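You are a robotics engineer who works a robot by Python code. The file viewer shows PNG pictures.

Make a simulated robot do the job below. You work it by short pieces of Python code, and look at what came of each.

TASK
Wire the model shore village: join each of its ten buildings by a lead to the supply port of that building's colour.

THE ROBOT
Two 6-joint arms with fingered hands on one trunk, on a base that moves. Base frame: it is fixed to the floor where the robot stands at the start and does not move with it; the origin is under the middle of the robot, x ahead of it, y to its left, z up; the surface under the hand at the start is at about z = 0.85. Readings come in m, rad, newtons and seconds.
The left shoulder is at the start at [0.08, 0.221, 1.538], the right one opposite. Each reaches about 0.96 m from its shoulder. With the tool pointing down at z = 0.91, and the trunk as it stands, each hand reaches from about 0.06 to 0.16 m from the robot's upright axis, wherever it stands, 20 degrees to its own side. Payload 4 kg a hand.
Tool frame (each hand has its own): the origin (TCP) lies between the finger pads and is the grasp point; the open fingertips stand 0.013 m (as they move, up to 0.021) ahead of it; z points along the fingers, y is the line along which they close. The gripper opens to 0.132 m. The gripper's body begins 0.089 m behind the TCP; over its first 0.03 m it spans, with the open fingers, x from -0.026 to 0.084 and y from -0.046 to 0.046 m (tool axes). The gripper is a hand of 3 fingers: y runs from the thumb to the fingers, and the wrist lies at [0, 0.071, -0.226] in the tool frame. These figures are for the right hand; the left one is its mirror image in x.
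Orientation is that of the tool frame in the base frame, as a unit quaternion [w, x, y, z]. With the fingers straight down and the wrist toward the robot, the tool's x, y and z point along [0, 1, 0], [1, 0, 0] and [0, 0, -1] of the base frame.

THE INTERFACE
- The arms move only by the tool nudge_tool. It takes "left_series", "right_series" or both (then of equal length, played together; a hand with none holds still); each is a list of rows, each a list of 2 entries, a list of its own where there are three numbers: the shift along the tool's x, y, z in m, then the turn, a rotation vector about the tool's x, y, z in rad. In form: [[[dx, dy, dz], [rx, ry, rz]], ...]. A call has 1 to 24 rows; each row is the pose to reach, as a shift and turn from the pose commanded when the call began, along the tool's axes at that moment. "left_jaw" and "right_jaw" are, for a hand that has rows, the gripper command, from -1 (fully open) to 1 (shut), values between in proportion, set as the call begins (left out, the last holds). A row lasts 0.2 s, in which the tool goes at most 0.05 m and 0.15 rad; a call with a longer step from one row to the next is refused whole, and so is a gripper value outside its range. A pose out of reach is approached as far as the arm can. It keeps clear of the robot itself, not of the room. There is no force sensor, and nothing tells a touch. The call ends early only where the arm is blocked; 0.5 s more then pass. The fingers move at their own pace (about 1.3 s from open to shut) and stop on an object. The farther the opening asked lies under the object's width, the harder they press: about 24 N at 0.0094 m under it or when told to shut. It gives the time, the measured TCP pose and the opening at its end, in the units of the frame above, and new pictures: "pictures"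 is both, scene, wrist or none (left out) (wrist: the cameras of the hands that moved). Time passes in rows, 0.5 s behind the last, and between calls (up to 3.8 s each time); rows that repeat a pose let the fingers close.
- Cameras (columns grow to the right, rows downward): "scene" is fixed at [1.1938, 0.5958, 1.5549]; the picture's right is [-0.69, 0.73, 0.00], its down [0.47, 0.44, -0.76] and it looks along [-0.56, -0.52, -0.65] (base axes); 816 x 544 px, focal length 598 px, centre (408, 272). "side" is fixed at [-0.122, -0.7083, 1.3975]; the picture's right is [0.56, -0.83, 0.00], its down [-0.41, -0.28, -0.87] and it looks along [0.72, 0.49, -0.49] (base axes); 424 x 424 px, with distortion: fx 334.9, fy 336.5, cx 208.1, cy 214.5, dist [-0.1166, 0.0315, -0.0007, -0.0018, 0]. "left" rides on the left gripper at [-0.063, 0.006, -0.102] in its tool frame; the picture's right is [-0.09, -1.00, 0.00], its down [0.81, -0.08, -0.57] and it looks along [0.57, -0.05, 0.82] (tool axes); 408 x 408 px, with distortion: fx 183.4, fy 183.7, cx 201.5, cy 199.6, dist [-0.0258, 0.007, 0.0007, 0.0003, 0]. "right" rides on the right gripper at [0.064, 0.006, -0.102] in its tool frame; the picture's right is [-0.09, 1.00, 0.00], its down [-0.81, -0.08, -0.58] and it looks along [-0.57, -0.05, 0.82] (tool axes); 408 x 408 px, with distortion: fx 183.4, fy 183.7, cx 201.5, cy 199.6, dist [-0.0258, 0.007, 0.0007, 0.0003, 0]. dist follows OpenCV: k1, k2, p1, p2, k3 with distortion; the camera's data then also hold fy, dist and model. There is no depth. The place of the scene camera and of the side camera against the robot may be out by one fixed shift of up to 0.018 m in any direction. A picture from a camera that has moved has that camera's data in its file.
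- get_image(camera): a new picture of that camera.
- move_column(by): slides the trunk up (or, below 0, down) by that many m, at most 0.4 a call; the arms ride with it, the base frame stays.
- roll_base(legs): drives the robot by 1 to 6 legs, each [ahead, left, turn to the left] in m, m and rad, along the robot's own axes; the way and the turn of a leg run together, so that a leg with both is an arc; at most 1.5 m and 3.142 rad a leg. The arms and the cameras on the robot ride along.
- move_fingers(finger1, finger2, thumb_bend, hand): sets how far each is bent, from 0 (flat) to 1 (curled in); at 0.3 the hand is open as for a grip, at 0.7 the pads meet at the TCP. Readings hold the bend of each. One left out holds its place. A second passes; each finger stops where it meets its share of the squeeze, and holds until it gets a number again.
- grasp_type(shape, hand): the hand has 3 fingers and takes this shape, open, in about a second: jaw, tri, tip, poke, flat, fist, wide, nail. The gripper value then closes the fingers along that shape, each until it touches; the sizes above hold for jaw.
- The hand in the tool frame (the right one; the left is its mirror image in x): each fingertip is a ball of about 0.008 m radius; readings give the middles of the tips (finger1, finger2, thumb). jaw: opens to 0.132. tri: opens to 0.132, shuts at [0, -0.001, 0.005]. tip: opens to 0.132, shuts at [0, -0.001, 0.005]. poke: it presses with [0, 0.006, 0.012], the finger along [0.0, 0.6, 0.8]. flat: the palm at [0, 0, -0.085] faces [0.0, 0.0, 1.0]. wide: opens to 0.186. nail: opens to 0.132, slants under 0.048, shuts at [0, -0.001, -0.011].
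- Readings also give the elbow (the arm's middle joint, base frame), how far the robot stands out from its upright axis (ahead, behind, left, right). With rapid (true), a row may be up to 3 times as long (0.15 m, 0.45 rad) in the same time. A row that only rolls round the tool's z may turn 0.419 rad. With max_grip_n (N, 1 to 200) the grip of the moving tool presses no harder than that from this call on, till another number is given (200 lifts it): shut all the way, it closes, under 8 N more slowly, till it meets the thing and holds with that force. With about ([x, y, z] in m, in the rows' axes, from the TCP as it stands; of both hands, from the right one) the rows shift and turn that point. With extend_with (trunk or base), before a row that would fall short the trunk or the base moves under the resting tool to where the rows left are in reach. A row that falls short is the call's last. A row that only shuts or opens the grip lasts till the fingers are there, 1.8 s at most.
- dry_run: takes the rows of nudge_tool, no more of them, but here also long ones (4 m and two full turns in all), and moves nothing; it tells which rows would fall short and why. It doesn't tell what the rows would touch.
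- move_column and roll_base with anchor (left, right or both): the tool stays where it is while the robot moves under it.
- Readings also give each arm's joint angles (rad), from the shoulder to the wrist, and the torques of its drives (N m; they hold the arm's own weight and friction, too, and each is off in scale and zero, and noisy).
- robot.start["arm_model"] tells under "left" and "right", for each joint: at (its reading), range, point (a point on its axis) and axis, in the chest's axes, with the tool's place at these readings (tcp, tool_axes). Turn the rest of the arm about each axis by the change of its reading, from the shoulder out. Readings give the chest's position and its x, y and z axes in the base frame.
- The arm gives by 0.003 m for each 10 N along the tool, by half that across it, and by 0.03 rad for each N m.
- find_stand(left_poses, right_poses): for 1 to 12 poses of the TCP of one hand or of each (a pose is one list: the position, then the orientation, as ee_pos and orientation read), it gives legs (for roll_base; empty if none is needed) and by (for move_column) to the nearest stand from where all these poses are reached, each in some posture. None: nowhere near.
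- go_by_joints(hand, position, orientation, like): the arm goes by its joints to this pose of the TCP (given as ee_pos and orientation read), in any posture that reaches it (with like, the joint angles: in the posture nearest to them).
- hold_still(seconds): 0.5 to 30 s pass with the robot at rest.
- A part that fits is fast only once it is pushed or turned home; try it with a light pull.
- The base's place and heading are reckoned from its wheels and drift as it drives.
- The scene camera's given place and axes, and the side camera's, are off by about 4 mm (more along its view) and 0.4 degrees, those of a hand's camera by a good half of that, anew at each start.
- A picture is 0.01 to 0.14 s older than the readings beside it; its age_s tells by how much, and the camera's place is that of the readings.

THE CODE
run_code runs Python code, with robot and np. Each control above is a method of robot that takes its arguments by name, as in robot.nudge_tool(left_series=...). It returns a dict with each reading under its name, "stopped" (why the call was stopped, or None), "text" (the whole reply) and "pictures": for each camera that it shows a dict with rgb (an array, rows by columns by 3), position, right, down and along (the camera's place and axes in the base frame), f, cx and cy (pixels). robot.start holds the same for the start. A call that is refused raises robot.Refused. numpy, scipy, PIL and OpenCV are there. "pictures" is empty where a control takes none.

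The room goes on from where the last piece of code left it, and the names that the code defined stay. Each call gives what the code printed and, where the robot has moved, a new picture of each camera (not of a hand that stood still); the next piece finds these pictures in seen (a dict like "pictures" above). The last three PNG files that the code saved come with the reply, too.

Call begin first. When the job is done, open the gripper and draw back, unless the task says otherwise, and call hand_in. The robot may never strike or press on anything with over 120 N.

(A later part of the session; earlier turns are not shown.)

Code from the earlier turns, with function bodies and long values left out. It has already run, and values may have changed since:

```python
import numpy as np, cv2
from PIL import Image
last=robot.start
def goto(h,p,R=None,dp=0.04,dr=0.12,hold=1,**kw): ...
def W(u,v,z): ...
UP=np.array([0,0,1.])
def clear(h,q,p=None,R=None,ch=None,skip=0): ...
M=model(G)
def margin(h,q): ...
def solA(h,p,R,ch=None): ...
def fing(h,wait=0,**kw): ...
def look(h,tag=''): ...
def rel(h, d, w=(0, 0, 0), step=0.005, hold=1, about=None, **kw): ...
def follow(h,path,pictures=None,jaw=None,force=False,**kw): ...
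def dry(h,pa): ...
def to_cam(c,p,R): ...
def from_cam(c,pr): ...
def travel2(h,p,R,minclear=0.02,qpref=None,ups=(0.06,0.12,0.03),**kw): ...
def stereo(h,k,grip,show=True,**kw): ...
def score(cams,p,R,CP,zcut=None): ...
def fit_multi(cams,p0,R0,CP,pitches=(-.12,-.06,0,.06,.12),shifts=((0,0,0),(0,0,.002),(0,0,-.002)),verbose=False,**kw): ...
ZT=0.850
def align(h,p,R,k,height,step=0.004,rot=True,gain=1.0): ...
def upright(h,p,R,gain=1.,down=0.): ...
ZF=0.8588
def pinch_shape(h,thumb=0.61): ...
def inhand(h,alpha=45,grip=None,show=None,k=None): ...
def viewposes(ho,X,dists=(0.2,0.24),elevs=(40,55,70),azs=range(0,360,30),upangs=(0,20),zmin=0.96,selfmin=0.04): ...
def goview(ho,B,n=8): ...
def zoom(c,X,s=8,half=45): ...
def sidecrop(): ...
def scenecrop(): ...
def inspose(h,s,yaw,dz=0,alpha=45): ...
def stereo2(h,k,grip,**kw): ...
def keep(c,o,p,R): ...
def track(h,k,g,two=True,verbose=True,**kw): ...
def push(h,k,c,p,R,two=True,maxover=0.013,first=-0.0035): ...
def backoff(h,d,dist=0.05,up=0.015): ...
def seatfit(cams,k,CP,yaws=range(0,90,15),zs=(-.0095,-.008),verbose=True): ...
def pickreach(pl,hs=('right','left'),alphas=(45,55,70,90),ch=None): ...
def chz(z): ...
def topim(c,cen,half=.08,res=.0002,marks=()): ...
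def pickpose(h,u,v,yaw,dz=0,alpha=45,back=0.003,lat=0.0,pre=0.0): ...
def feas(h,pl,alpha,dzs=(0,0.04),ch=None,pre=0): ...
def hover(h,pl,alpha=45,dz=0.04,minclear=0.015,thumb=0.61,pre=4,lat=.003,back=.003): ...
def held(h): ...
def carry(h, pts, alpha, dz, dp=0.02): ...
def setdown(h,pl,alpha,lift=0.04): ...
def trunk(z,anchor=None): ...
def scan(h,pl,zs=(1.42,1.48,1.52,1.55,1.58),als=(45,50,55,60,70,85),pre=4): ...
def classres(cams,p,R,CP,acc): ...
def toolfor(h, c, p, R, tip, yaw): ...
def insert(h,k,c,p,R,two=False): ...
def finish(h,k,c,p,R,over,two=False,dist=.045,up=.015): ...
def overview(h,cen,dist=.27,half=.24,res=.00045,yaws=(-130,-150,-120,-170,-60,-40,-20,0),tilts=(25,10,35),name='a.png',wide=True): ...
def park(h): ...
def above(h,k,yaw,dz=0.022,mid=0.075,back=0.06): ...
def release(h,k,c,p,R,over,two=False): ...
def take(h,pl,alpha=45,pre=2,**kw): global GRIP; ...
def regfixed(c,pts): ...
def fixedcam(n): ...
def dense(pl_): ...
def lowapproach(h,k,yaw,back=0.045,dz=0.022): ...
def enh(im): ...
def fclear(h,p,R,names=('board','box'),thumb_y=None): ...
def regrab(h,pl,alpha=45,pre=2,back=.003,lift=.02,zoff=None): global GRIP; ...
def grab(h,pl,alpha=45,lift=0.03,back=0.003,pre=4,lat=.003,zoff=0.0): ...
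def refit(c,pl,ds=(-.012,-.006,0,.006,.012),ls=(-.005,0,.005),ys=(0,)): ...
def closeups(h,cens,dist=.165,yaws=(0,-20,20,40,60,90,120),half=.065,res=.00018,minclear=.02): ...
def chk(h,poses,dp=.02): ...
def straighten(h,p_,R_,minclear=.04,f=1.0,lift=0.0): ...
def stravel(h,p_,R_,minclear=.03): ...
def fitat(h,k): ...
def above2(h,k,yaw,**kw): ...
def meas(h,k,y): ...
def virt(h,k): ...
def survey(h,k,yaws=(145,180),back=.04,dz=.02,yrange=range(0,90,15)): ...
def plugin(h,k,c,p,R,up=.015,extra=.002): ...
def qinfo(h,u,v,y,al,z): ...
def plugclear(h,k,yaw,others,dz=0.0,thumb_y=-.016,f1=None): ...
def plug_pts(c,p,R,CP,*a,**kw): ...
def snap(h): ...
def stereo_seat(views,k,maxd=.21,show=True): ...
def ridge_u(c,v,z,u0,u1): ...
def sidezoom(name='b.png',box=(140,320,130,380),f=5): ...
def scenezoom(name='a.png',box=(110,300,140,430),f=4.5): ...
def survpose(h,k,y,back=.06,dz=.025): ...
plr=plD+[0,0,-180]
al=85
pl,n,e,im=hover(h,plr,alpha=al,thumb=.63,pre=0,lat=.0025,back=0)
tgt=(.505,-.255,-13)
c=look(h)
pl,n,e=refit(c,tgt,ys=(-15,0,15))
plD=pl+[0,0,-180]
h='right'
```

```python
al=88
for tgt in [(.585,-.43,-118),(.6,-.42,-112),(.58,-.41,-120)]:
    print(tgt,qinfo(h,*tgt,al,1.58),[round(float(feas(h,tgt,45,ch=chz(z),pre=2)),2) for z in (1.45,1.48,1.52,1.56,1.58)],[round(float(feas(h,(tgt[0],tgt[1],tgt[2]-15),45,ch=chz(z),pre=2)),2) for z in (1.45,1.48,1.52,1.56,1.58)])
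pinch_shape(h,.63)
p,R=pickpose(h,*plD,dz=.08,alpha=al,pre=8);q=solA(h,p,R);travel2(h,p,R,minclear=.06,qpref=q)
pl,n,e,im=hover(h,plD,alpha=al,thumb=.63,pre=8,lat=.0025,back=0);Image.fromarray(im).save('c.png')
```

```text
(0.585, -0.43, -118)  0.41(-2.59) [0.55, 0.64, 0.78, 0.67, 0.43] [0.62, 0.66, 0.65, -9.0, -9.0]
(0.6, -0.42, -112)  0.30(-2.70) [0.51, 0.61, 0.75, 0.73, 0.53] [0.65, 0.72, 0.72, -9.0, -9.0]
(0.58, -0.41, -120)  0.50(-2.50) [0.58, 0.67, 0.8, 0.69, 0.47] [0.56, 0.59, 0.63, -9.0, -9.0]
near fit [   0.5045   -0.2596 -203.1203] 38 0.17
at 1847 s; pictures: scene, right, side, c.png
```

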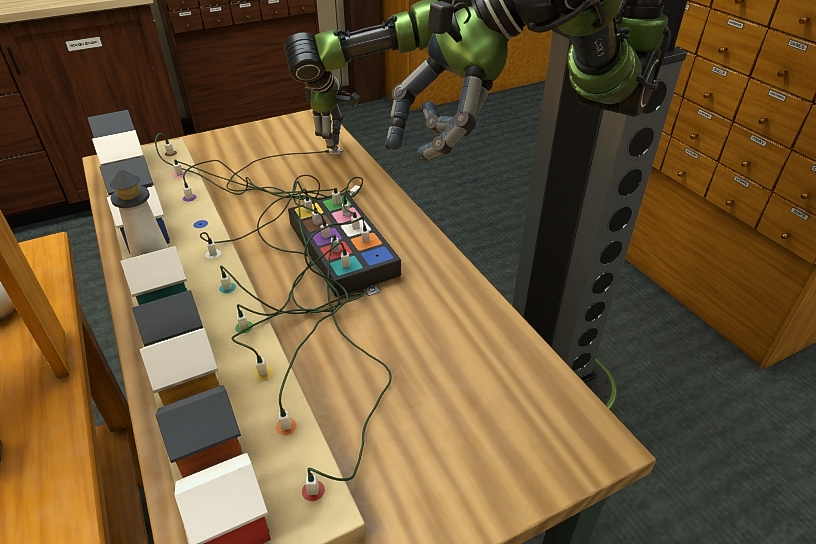

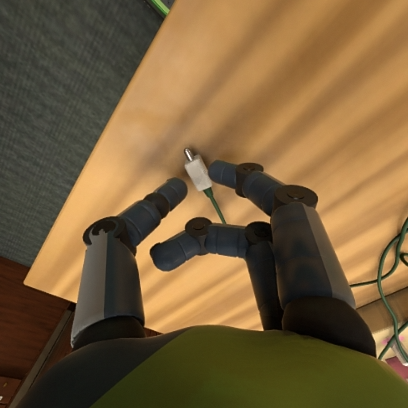

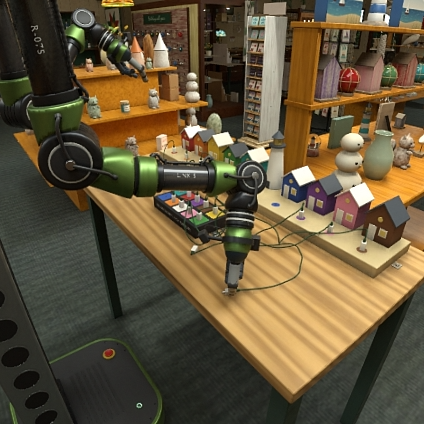

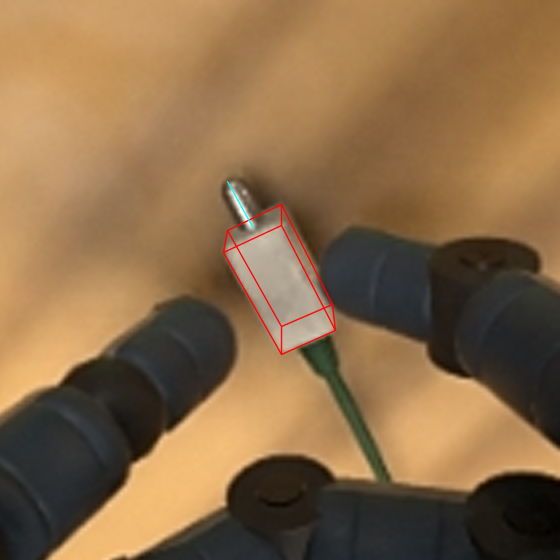

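```python
pl=grab(h,pl,alpha=al,lift=.014,back=0,pre=8,lat=.0025);assert held(h)
tgt=(.585,-.43,-116)
carry(h,[(.505,-.32,-170,.016),(.54,-.39,-140,.016),tgt+(.014,)],al,.014)
goto(h,*pickpose(h,*tgt,dz=.001,alpha=al,back=0),dp=.006);fing(h,finger1=.65,thumb_bend=.625);rel(h,UP*.035,step=.01)
c=look(h);pl,n,e=refit(c,tgt,ys=(-15,0,15));print(pl,n,e)
scan(h,pl,zs=(1.47,1.5,1.54),als=(45,),pre=2)
```

```text
last move [-0.2 -1.7 -3.6] cam-tcp [-0.6  0.6 -0.1]
grip [0.0119, 0.0125, 0.0038] [0.0001, -0.0091, 0.0039] 0.0093
[   0.5777   -0.4378 -129.667 ] 38 0.09147760466964766
1.47 [0.7]
1.5 [0.74]
1.54 [0.6]
at 1861 s; pictures: scene, right, side
```

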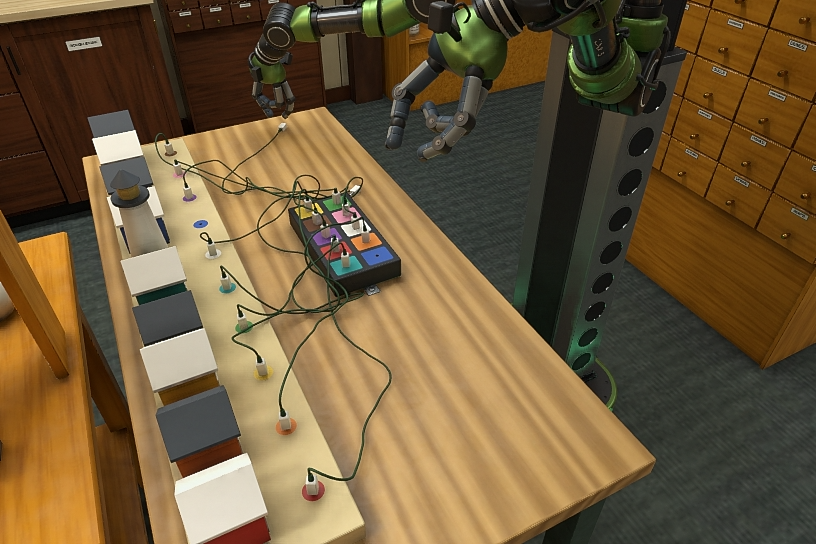

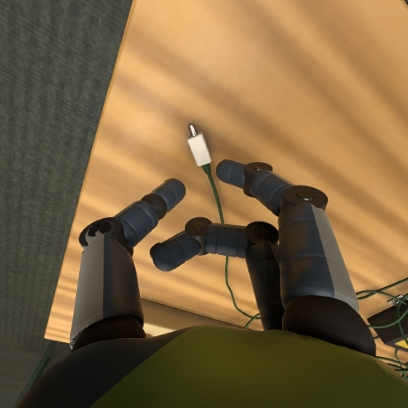

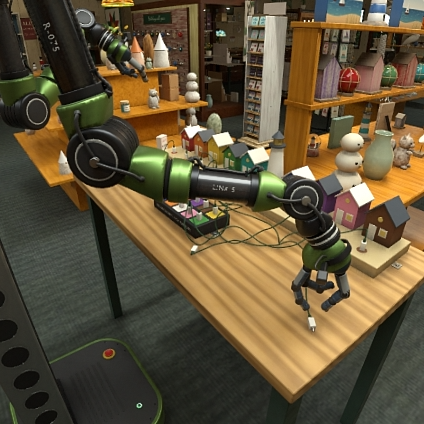

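```python
rel(h,UP*.11,step=.03);trunk(1.50)
take(h,pl,alpha=45,pre=2)
k='Bblue'
for y in (160,170,180,190,200,210): 
    print(y,plugclear(h,k,y,['Bpurple','Bwhite']),[[ (lambda q: None if q is None else round(float(margin(h,q)),2))(solA(h,*inspose(h,M[k],y,dz=dz),chz(z))) for dz in (0,.05,.15)] for z in (1.47,1.5)],clear(h,solA(h,*inspose(h,M[k],y),chz(1.47)),*inspose(h,M[k],y)))
```

```text
hover fit [   0.5779   -0.4366 -129.4207] 29 0.12
near fit [   0.5773   -0.4373 -129.1669] 38 0.14
last move [ 1.9 -2.5 -2.5] cam-tcp [-0.5  0.7 -1.2]
grip [0.0118, 0.0095, 0.0039] [0.0002, -0.0107, 0.0051] 0.0097
inhand [ 0.0007 -0.0009 -0.0005  0.0024 -0.0363 -0.0223] score 0.75 [96] tilt [-37.1345 -43.5683]
160 {'Bpurple': 70.7, 'Bwhite': 45.8} [[0.44, 0.32, 0.11], [0.52, 0.39, 0.17]] (0.0051, 'board', 2)
170 {'Bpurple': 65.7, 'Bwhite': 47.5} [[0.54, 0.42, 0.21], [0.62, 0.49, 0.27]] (0.0051, 'board', 2)
180 {'Bpurple': 58.0, 'Bwhite': 51.0} [[0.65, 0.54, 0.32], [0.73, 0.61, 0.38]] (0.0051, 'board', 2)
190 {'Bpurple': 48.7, 'Bwhite': 53.7} [[0.77, 0.65, 0.42], [0.85, 0.72, 0.49]] (0.0051, 'board', 2)
200 {'Bpurple': 40.5, 'Bwhite': 56.6} [[0.89, 0.76, 0.52], [0.97, 0.83, 0.59]] (0.0051, 'board', 2)
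210 {'Bpurple': 34.1, 'Bwhite': 60.4} [[0.99, 0.85, 0.6], [1.07, 0.93, 0.67]] (0.0051, 'board', 2)
at 1875 s; pictures: scene, right, left, side, c.png
```

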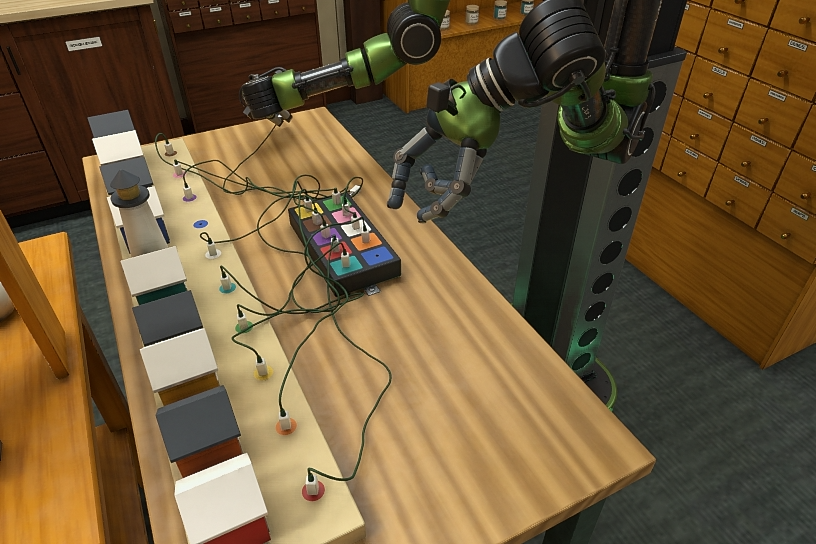

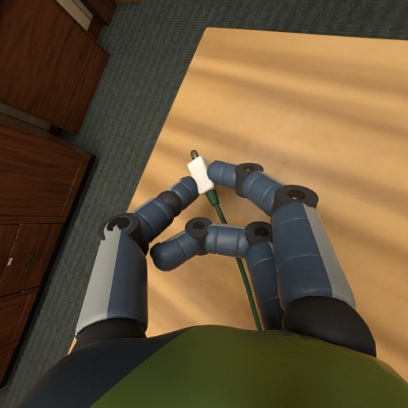

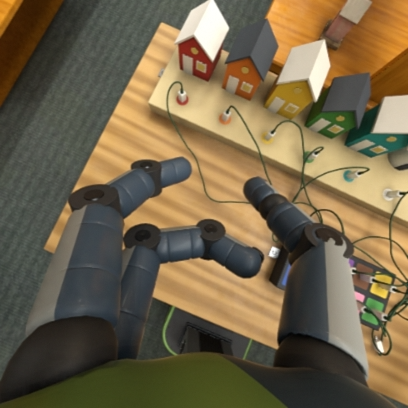

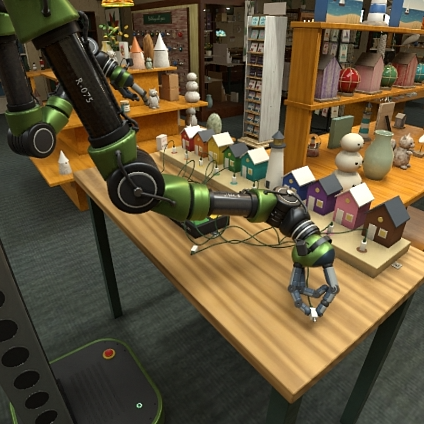

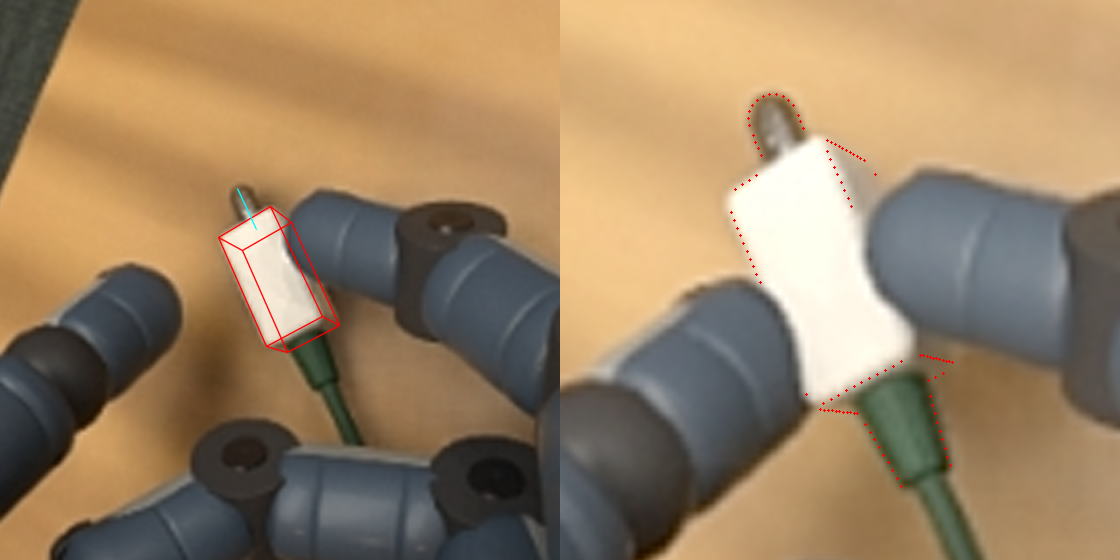

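```python
stravel(h,*inspose(h,W(.67,-.33,ZT),205,dz=.17),minclear=.02)
path,i=chk(h,[inspose(h,W(.74,-.17,ZT),195,dz=.19),inspose(h,M[k]+W(-.05,-.01,0),187,dz=.11)]);print(i)
assert i['margin']>.05 and i['clear'][0]>.02
follow(h,path+[path[-1]],force=True);print(held(h))
scenezoom('a.png',box=(110,260,150,410),f=5);sidezoom()
```

```text
{'margin': 0.503, 'jump': 0.08, 'err': 0.0, 'q': array([-0.1908,  0.1851,  0.    ,  1.6751, -0.5978, -1.5043, -0.8498]), 'clear': (0.0874, 'houses', 2), 'self': 0.28}
True
at 1882 s; pictures: scene, right, side, a.png, b.png
```

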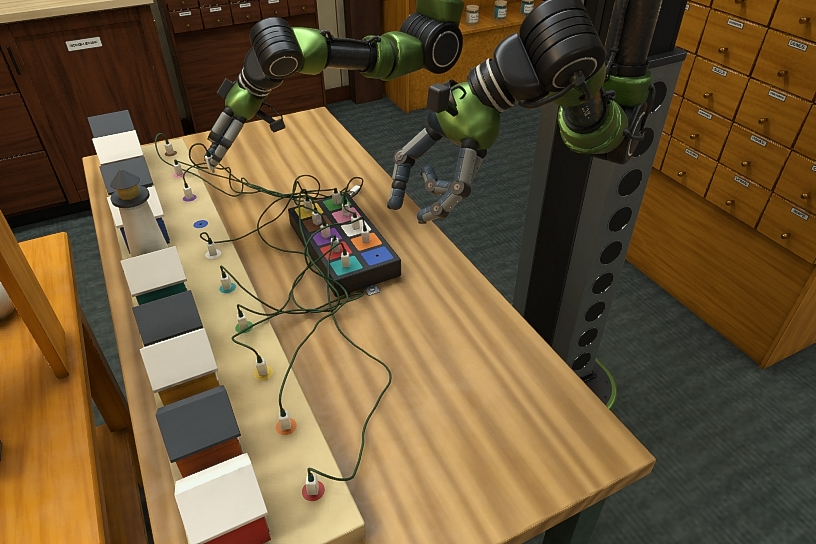

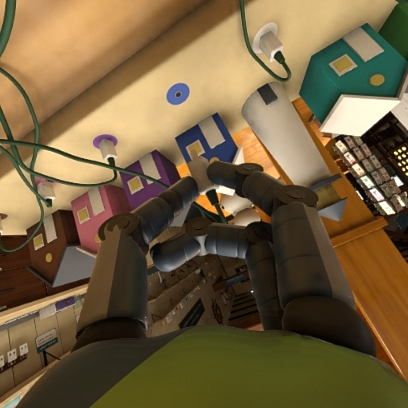

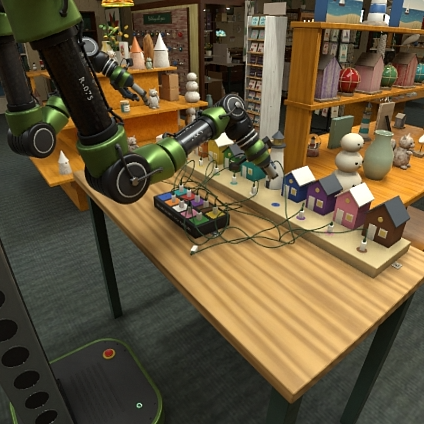

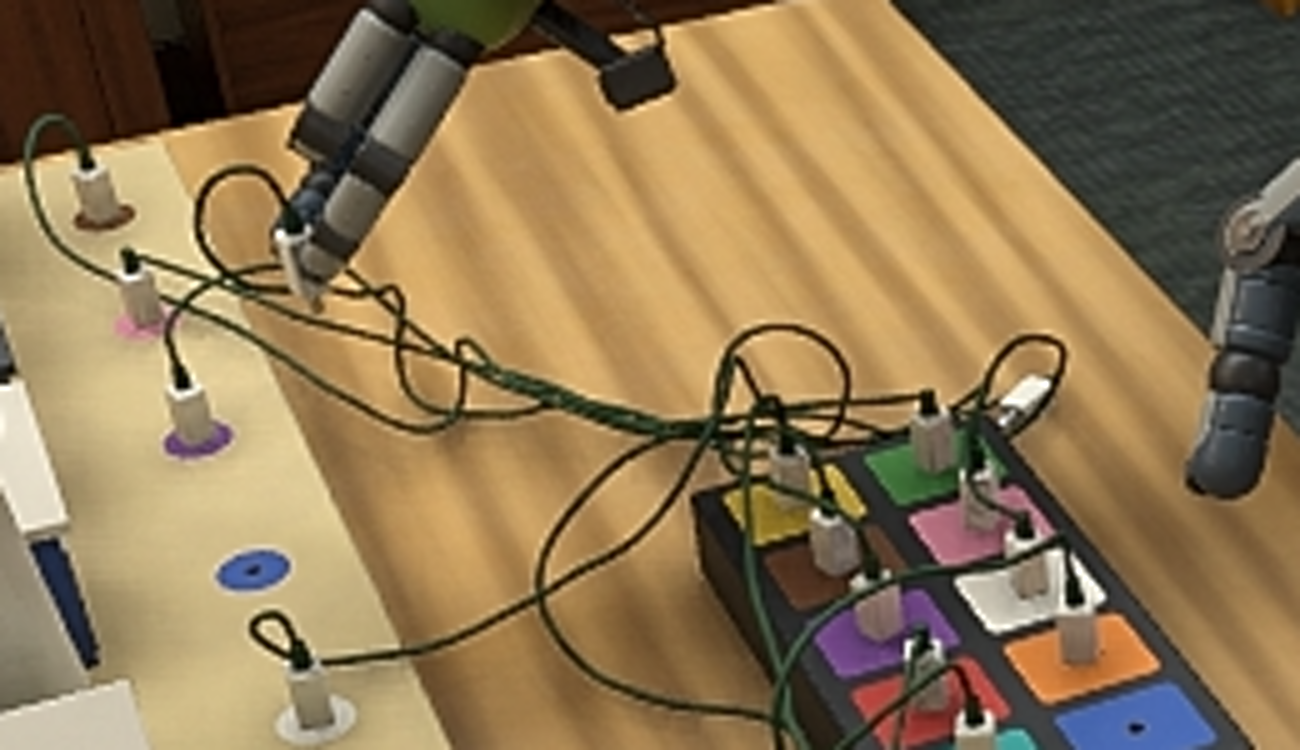

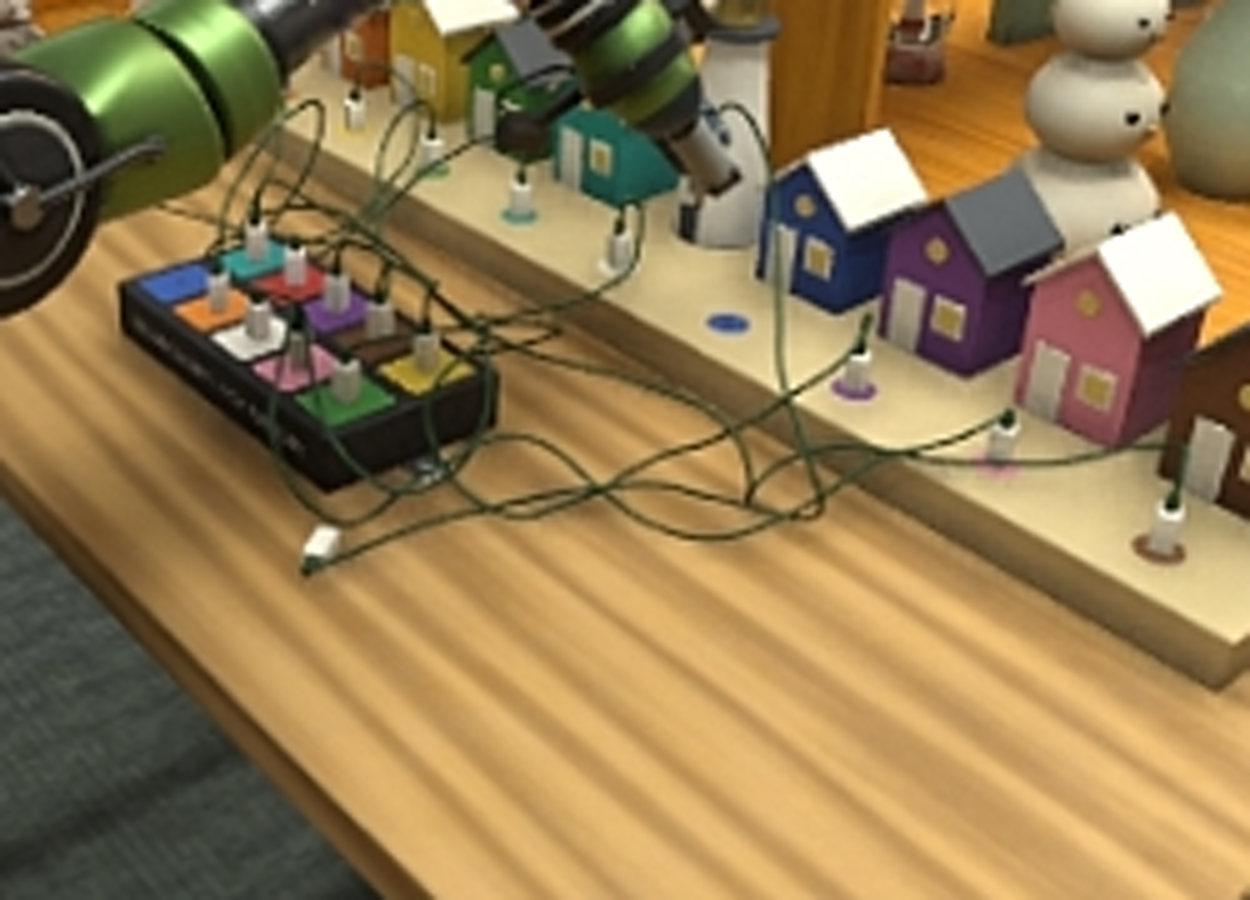

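```python
path,i=chk(h,[inspose(h,M[k]+W(-.012,0,0),185,dz=.05),inspose(h,M[k]+W(-.003,0,0),185,dz=.021)]);print(i)
assert i['margin']>.05
follow(h,path+[path[-1]],force=True)
c,p,R,inf=fitat(h,k)
```

```text
{'margin': 0.539, 'jump': 0.095, 'err': 0.0, 'q': array([-0.2022,  0.3158,  0.    ,  1.234 , -0.6437, -1.2771, -0.6282]), 'clear': (0.0261, 'board', 2), 'self': 0.279}
inhand [ 0.0004 -0.0001  0.0003  0.0255  0.0133  0.0128] score 0.88 [103] tilt [-1.5497  2.5911]
tip [ 0.0448  2.3542 11.9905] from pick fit [-0.055   2.6148 12.3669] [-2.4161  3.1941]
at 1884 s; pictures: scene, right, side, a.png
```

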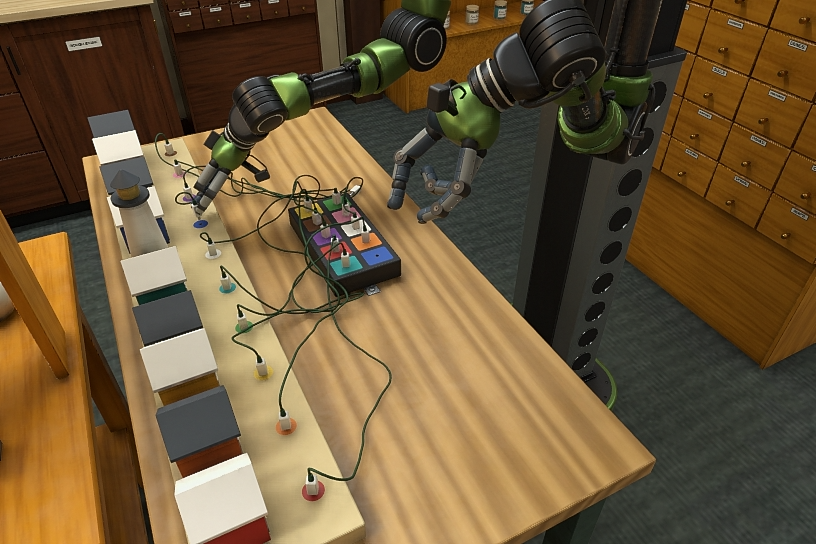

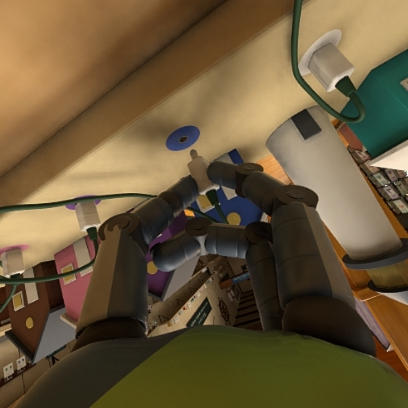

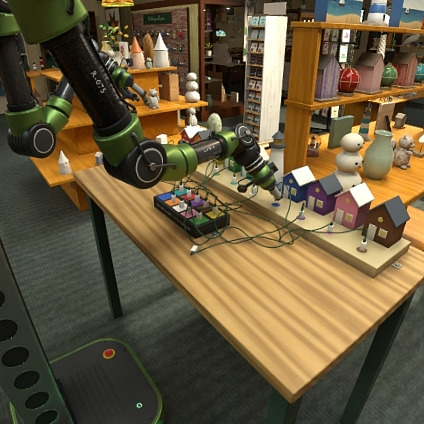

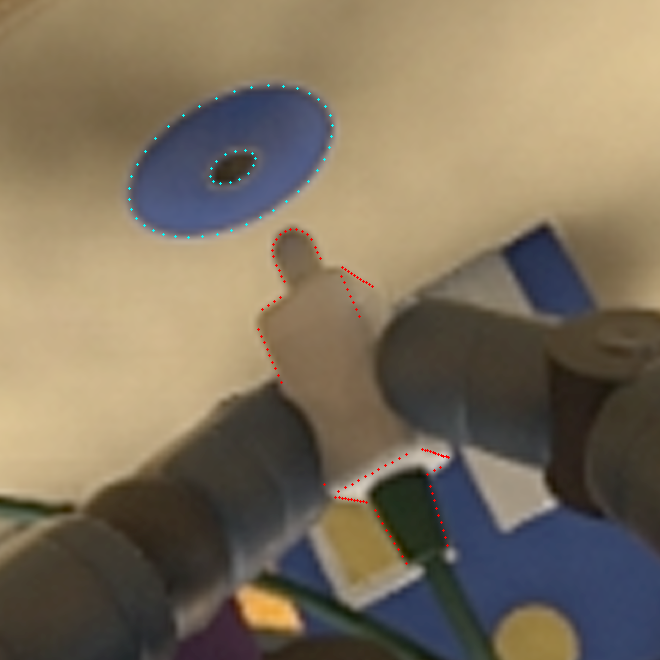

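```python
ok,c,p,R,over=plugin(h,k,c,p,R,up=.015);print(ok,over)
```

```text
tip [0.79 0.56 5.72] tilt [0.3 0.1] dx [ 0.  -0.   0.   0.2  0.1  0. ] rms 0.19 tq [15.78  5.52 -0.91  0.66]
tip [ 0.06 -0.35  1.5 ] tilt [0.5 0.1] dx [-0.  -0.   0.1 -0.5  0.2  0.1] rms 0.19 tq [16.26  6.19 -0.84  0.58]
tip [ 0.71 -0.05 -1.99] tilt [3.  0.2] dx [-0.4 -0.3  0.  -0.   2.4  0.3] rms 0.19 tq [15.25  4.78 -0.66  0.28]
tip [ 0.87 -0.07 -3.5 ] tilt [ 1.6 -0.2] dx [-0.3 -0.1  0.  -0.3 -1.4  0.1] rms 0.25 tq [14.36  3.94 -0.61  0.34]
tip [ 0.87 -0.01 -4.38] tilt [ 1.1 -0.2] dx [-0.4 -0.2 -0.  -0.8 -0.6  0. ] rms 0.25 tq [12.34  3.12 -0.35  0.12]
tip [ 1.04 -0.03 -5.39] tilt [-0.6 -1.5] dx [-0.4 -0.2 -0.  -0.  -2.   0.9] rms 0.23 tq [11.79  1.82 -0.07  0.02]
tip [ 0.53 -0.09 -9.53] tilt [-0.4 -0.4] dx [ 0.1 -0.2  0.   0.1  0.4 -1.1] rms 0.17 tq [11.69  2.96 -0.24  0.09]
seated 6.0
tip [ 0.74 -0.05 -9.68] tilt [ 0.6 -0. ] dx [-0.4 -0.1  0.  -0.2  1.  -0.2] rms 0.21 tq [11.63  1.32 -0.13  0.13]
Bblue tip [-0.03 -0.03 -9.53] tilt [ 0.5 -0.2] score 0.86 [-9.5, -9.5, -9.5, -9.5]
[ 0.8549 -0.0598  0.9072] f1 [ 0.8551 -0.0349  0.9038] [0.0117 0.0219 0.0042] [ 1.1  16.42  5.82 -0.79  0.54  0.13]
Bblue tip [ 0.08  0.19 -9.09] tilt [2.2 0.2] score 0.81 [-9.1, -9.2, -8.5, -9.1]
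True 0.007824730706599099
at 1895 s; pictures: scene, right, side, a.png, b.png
```

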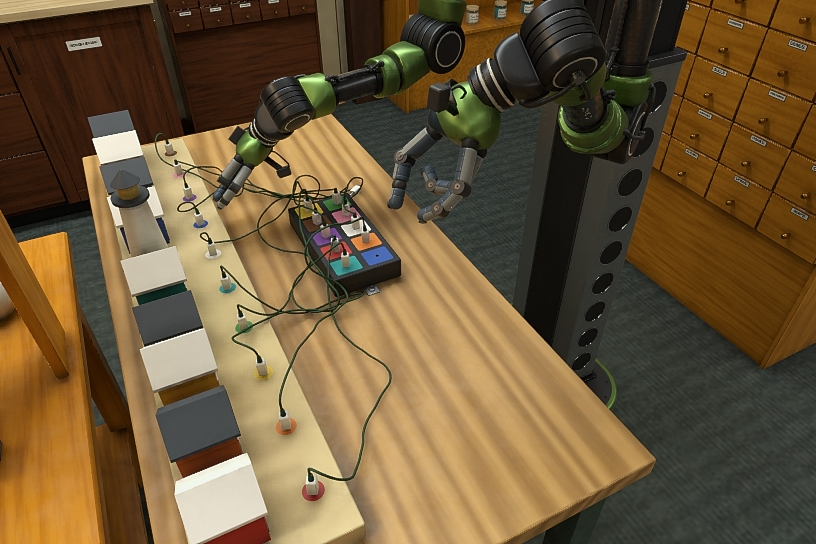

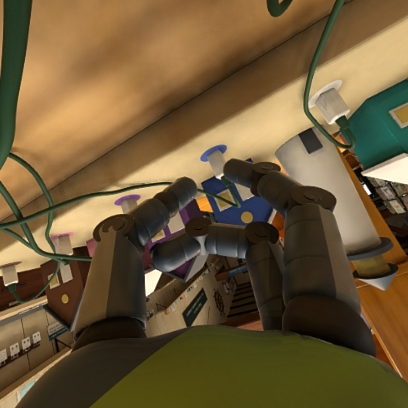

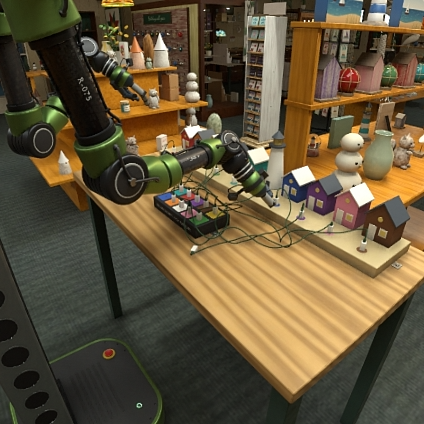

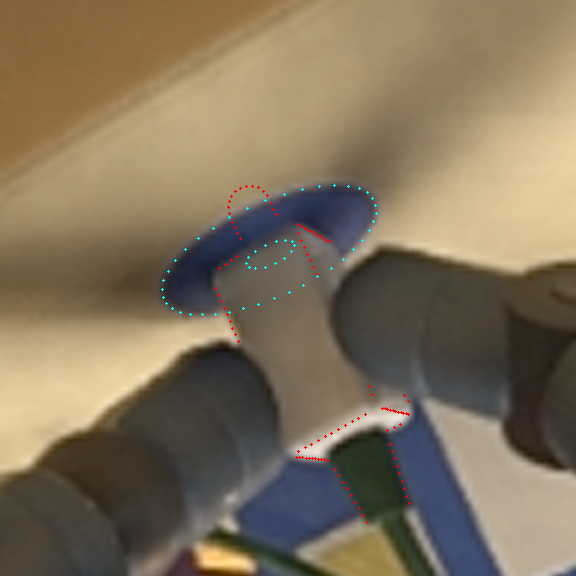

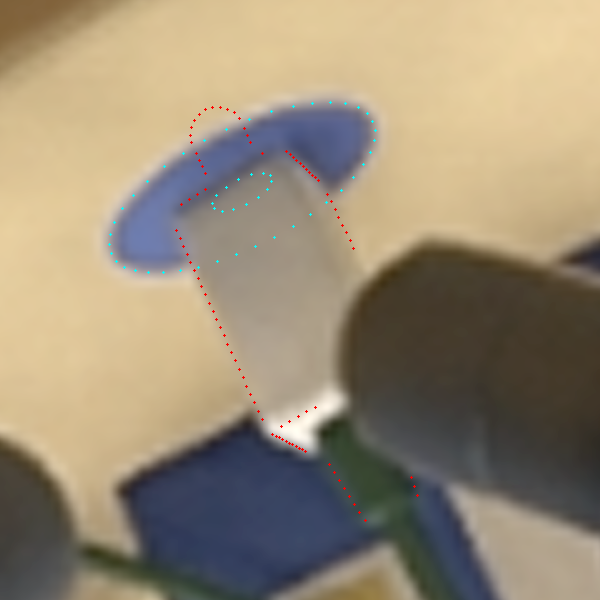

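```python
rel(h,UP*.05,step=.015);scenezoom('c.png',box=(110,260,150,410),f=5);rel(h,UP*.08,step=.03)
cR,f=overview('right',(0.69,-0.11),dist=.30,half=.21,res=.00036,yaws=(-60,-80,-40,-20,0),tilts=(35,25));sidezoom()
```

```text
[[ 0.5254 -0.0729 34.9543]]
at 1904 s; pictures: scene, right, side, c.png, a.png, b.png
```

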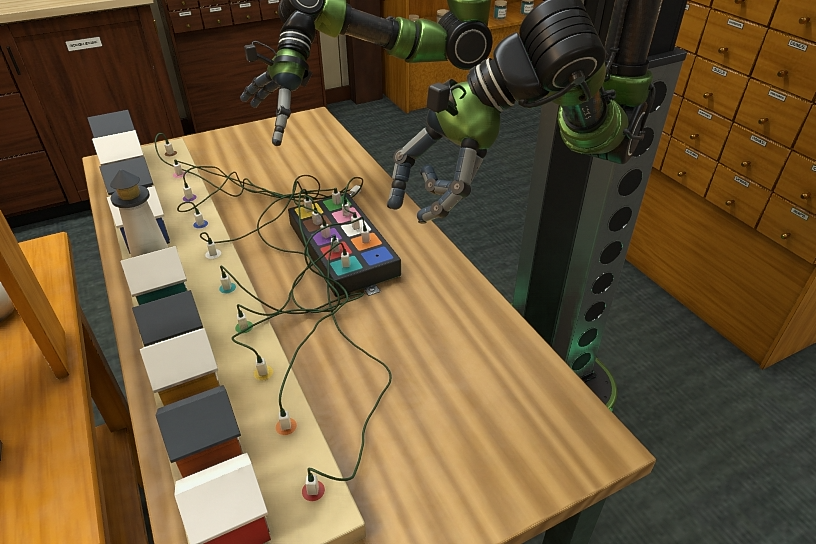

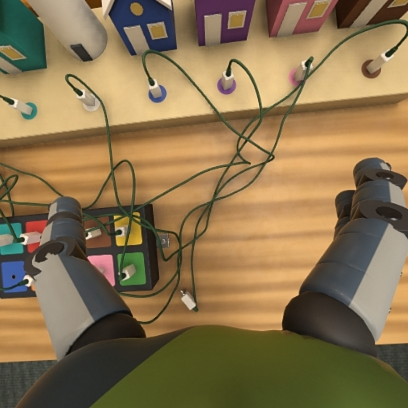

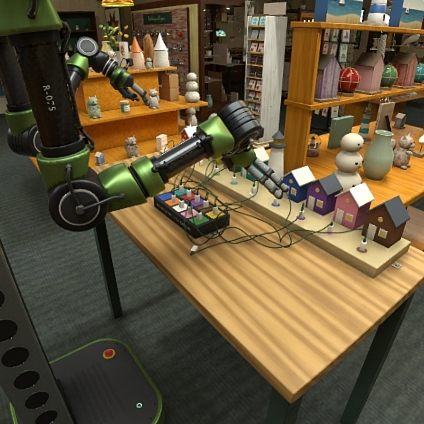

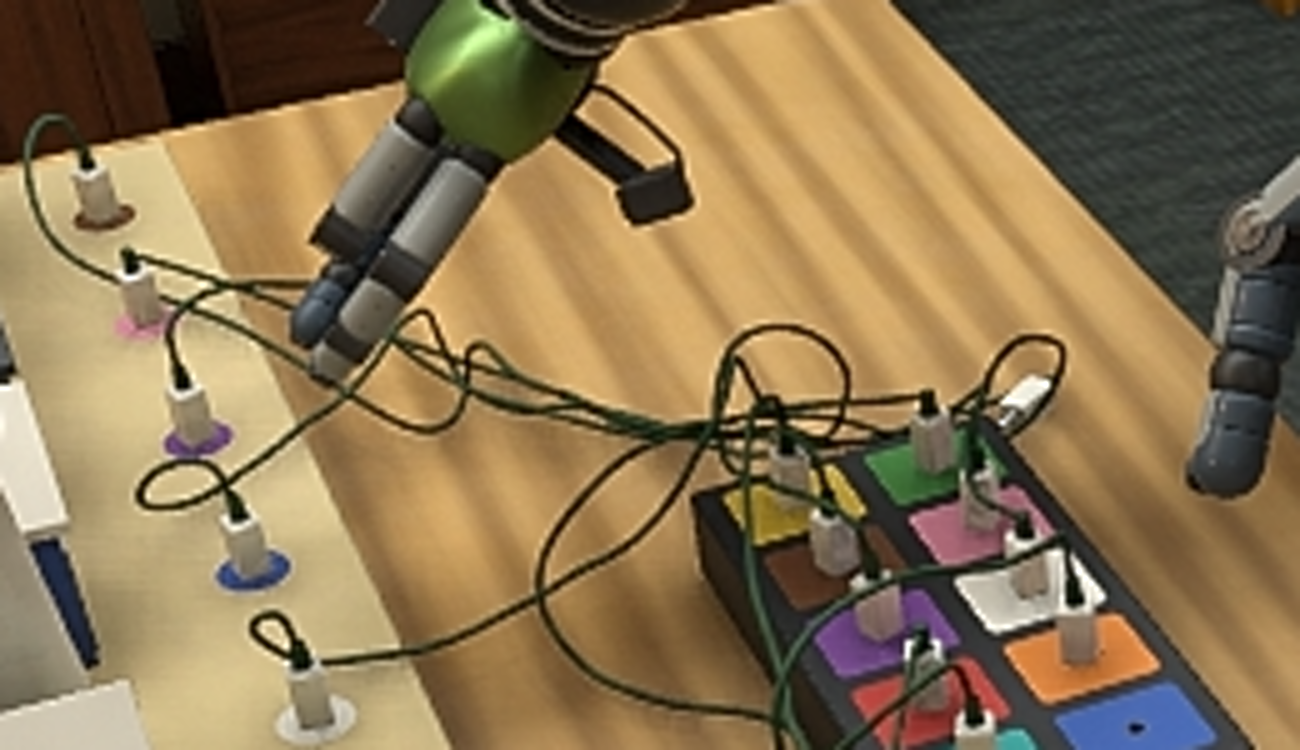

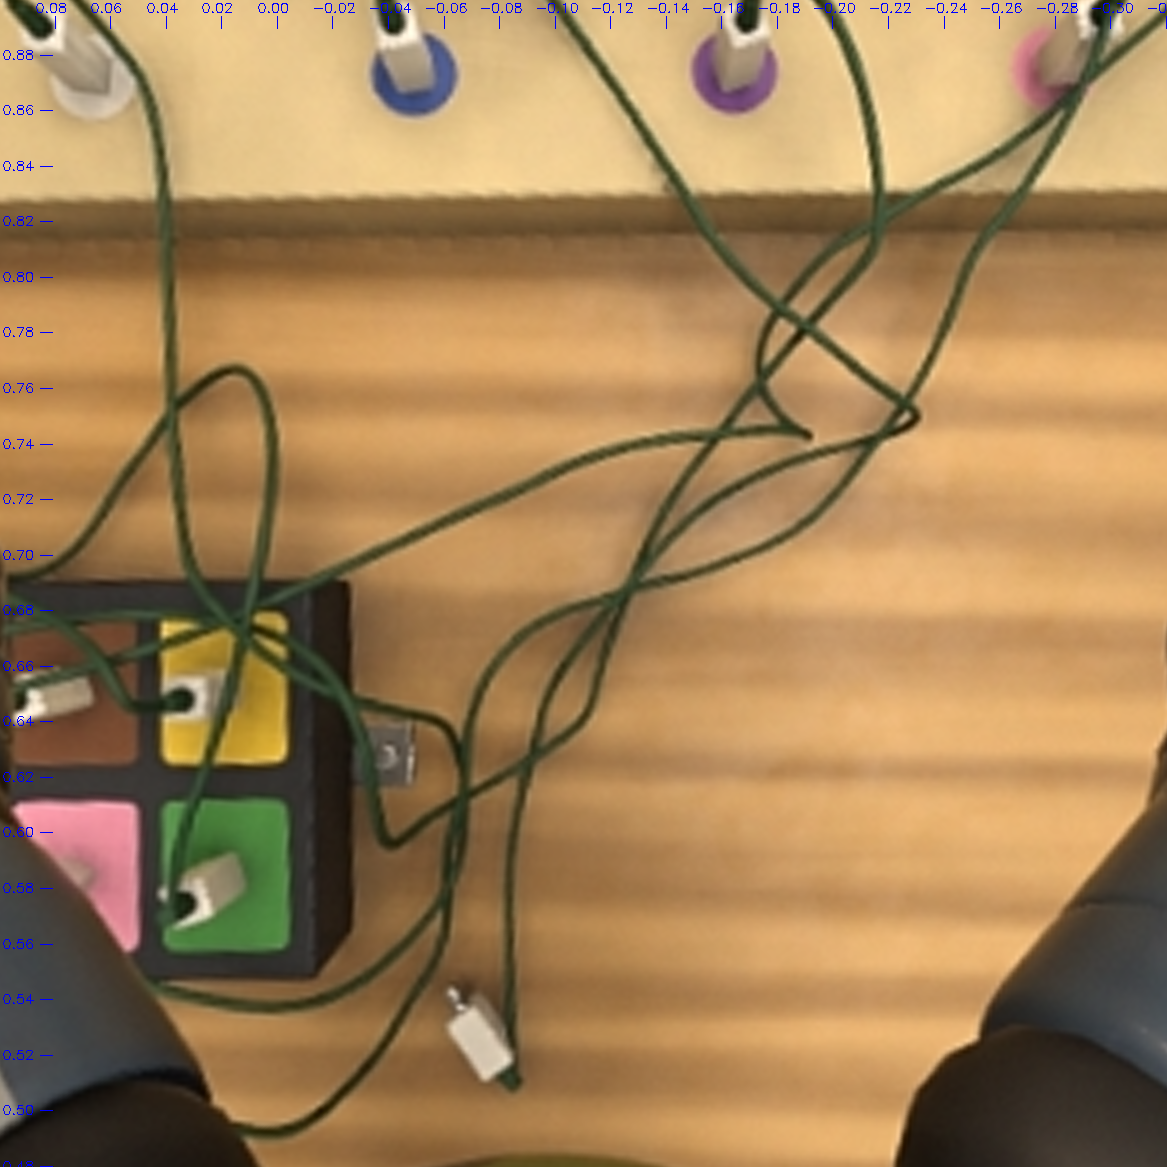

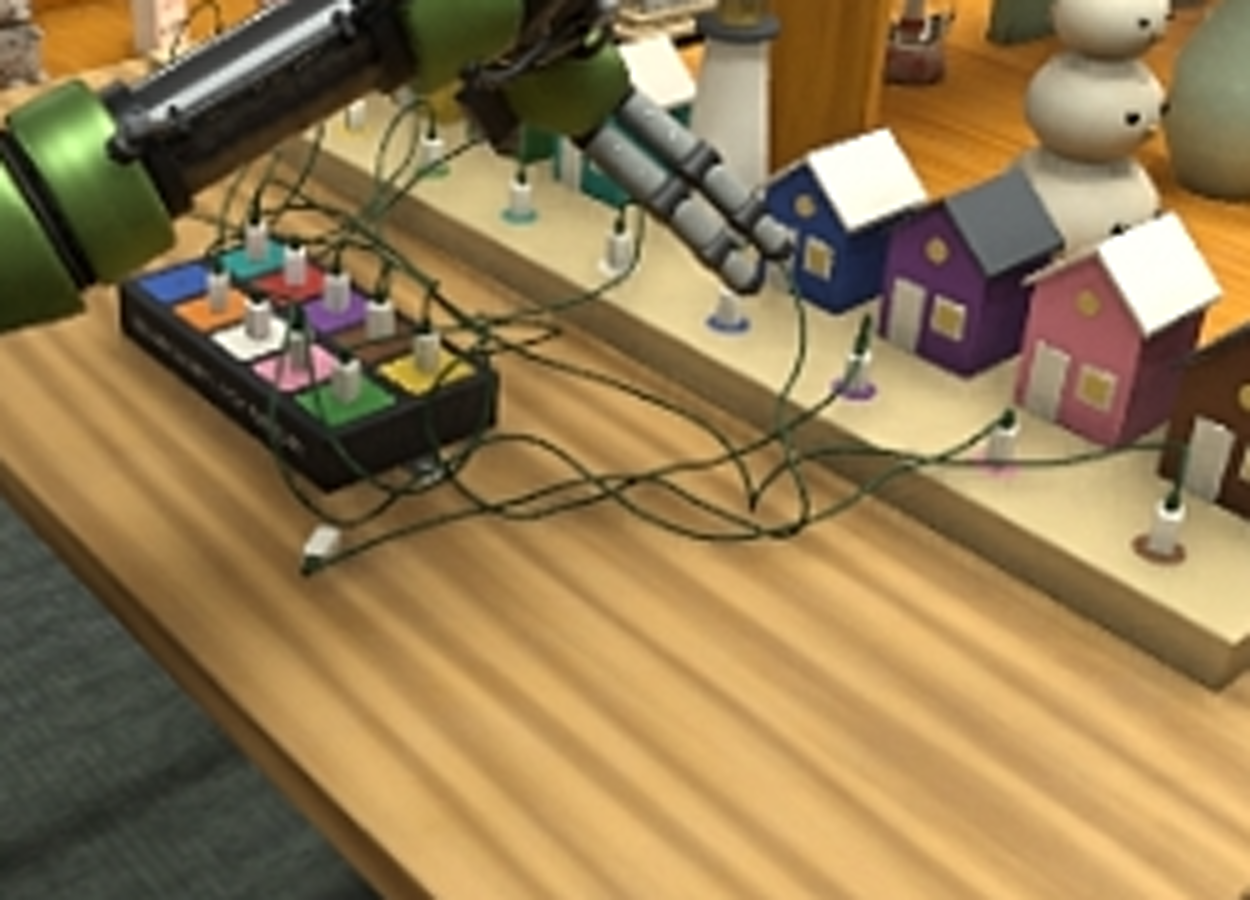

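```python
trunk(1.54);pinch_shape(h,.70);fing(h,finger1=.70,thumb_bend=.70)
sw=(.575,-.078,-90);al=92
p,R=pickpose(h,*sw,dz=.14,alpha=al,back=0);q=solA(h,p,R);print(margin(h,q),q,qinfo(h,*sw,al,1.54),qinfo(h,.575,-.12,-90,al,1.54))
print(fclear(h,*pickpose(h,*sw,dz=0,alpha=al,back=0)),clear(h,q,*pickpose(h,*sw,dz=0,alpha=al,back=0)),ZF-ZT,last[h+'_fingertips'])
travel2(h,p,R,minclear=.07,qpref=q)
goto(h,*pickpose(h,sw[0],sw[1]-.01,-90,dz=.05,alpha=al,back=0),dp=.02)
c=look(h);Image.fromarray(topim(c,(.565,-.085),.07,.00014,marks=[(sw[0]+.008,sw[1],.008),(sw[0]-.008,sw[1],.008)])).save('a.png');scenezoom('b.png',box=(120,240,270,400),f=8)
```

```text
0.4468577673757898 [-0.2352 -0.1924  0.      2.0799 -0.4137 -1.3888 -2.4341]  0.44(-2.24)  0.41(-2.39)
{'board': (0.1835, 8), 'box': (0.0126, 5)} (-0.0005, 'table', 0) 0.00880000000000003 [[0.0124, 0.008, 0.0052], [-0.0119, -0.0209, -0.0441], [0.0003, -0.009, 0.0036]]
at 1922 s; pictures: scene, right, left, side, a.png, b.png
```

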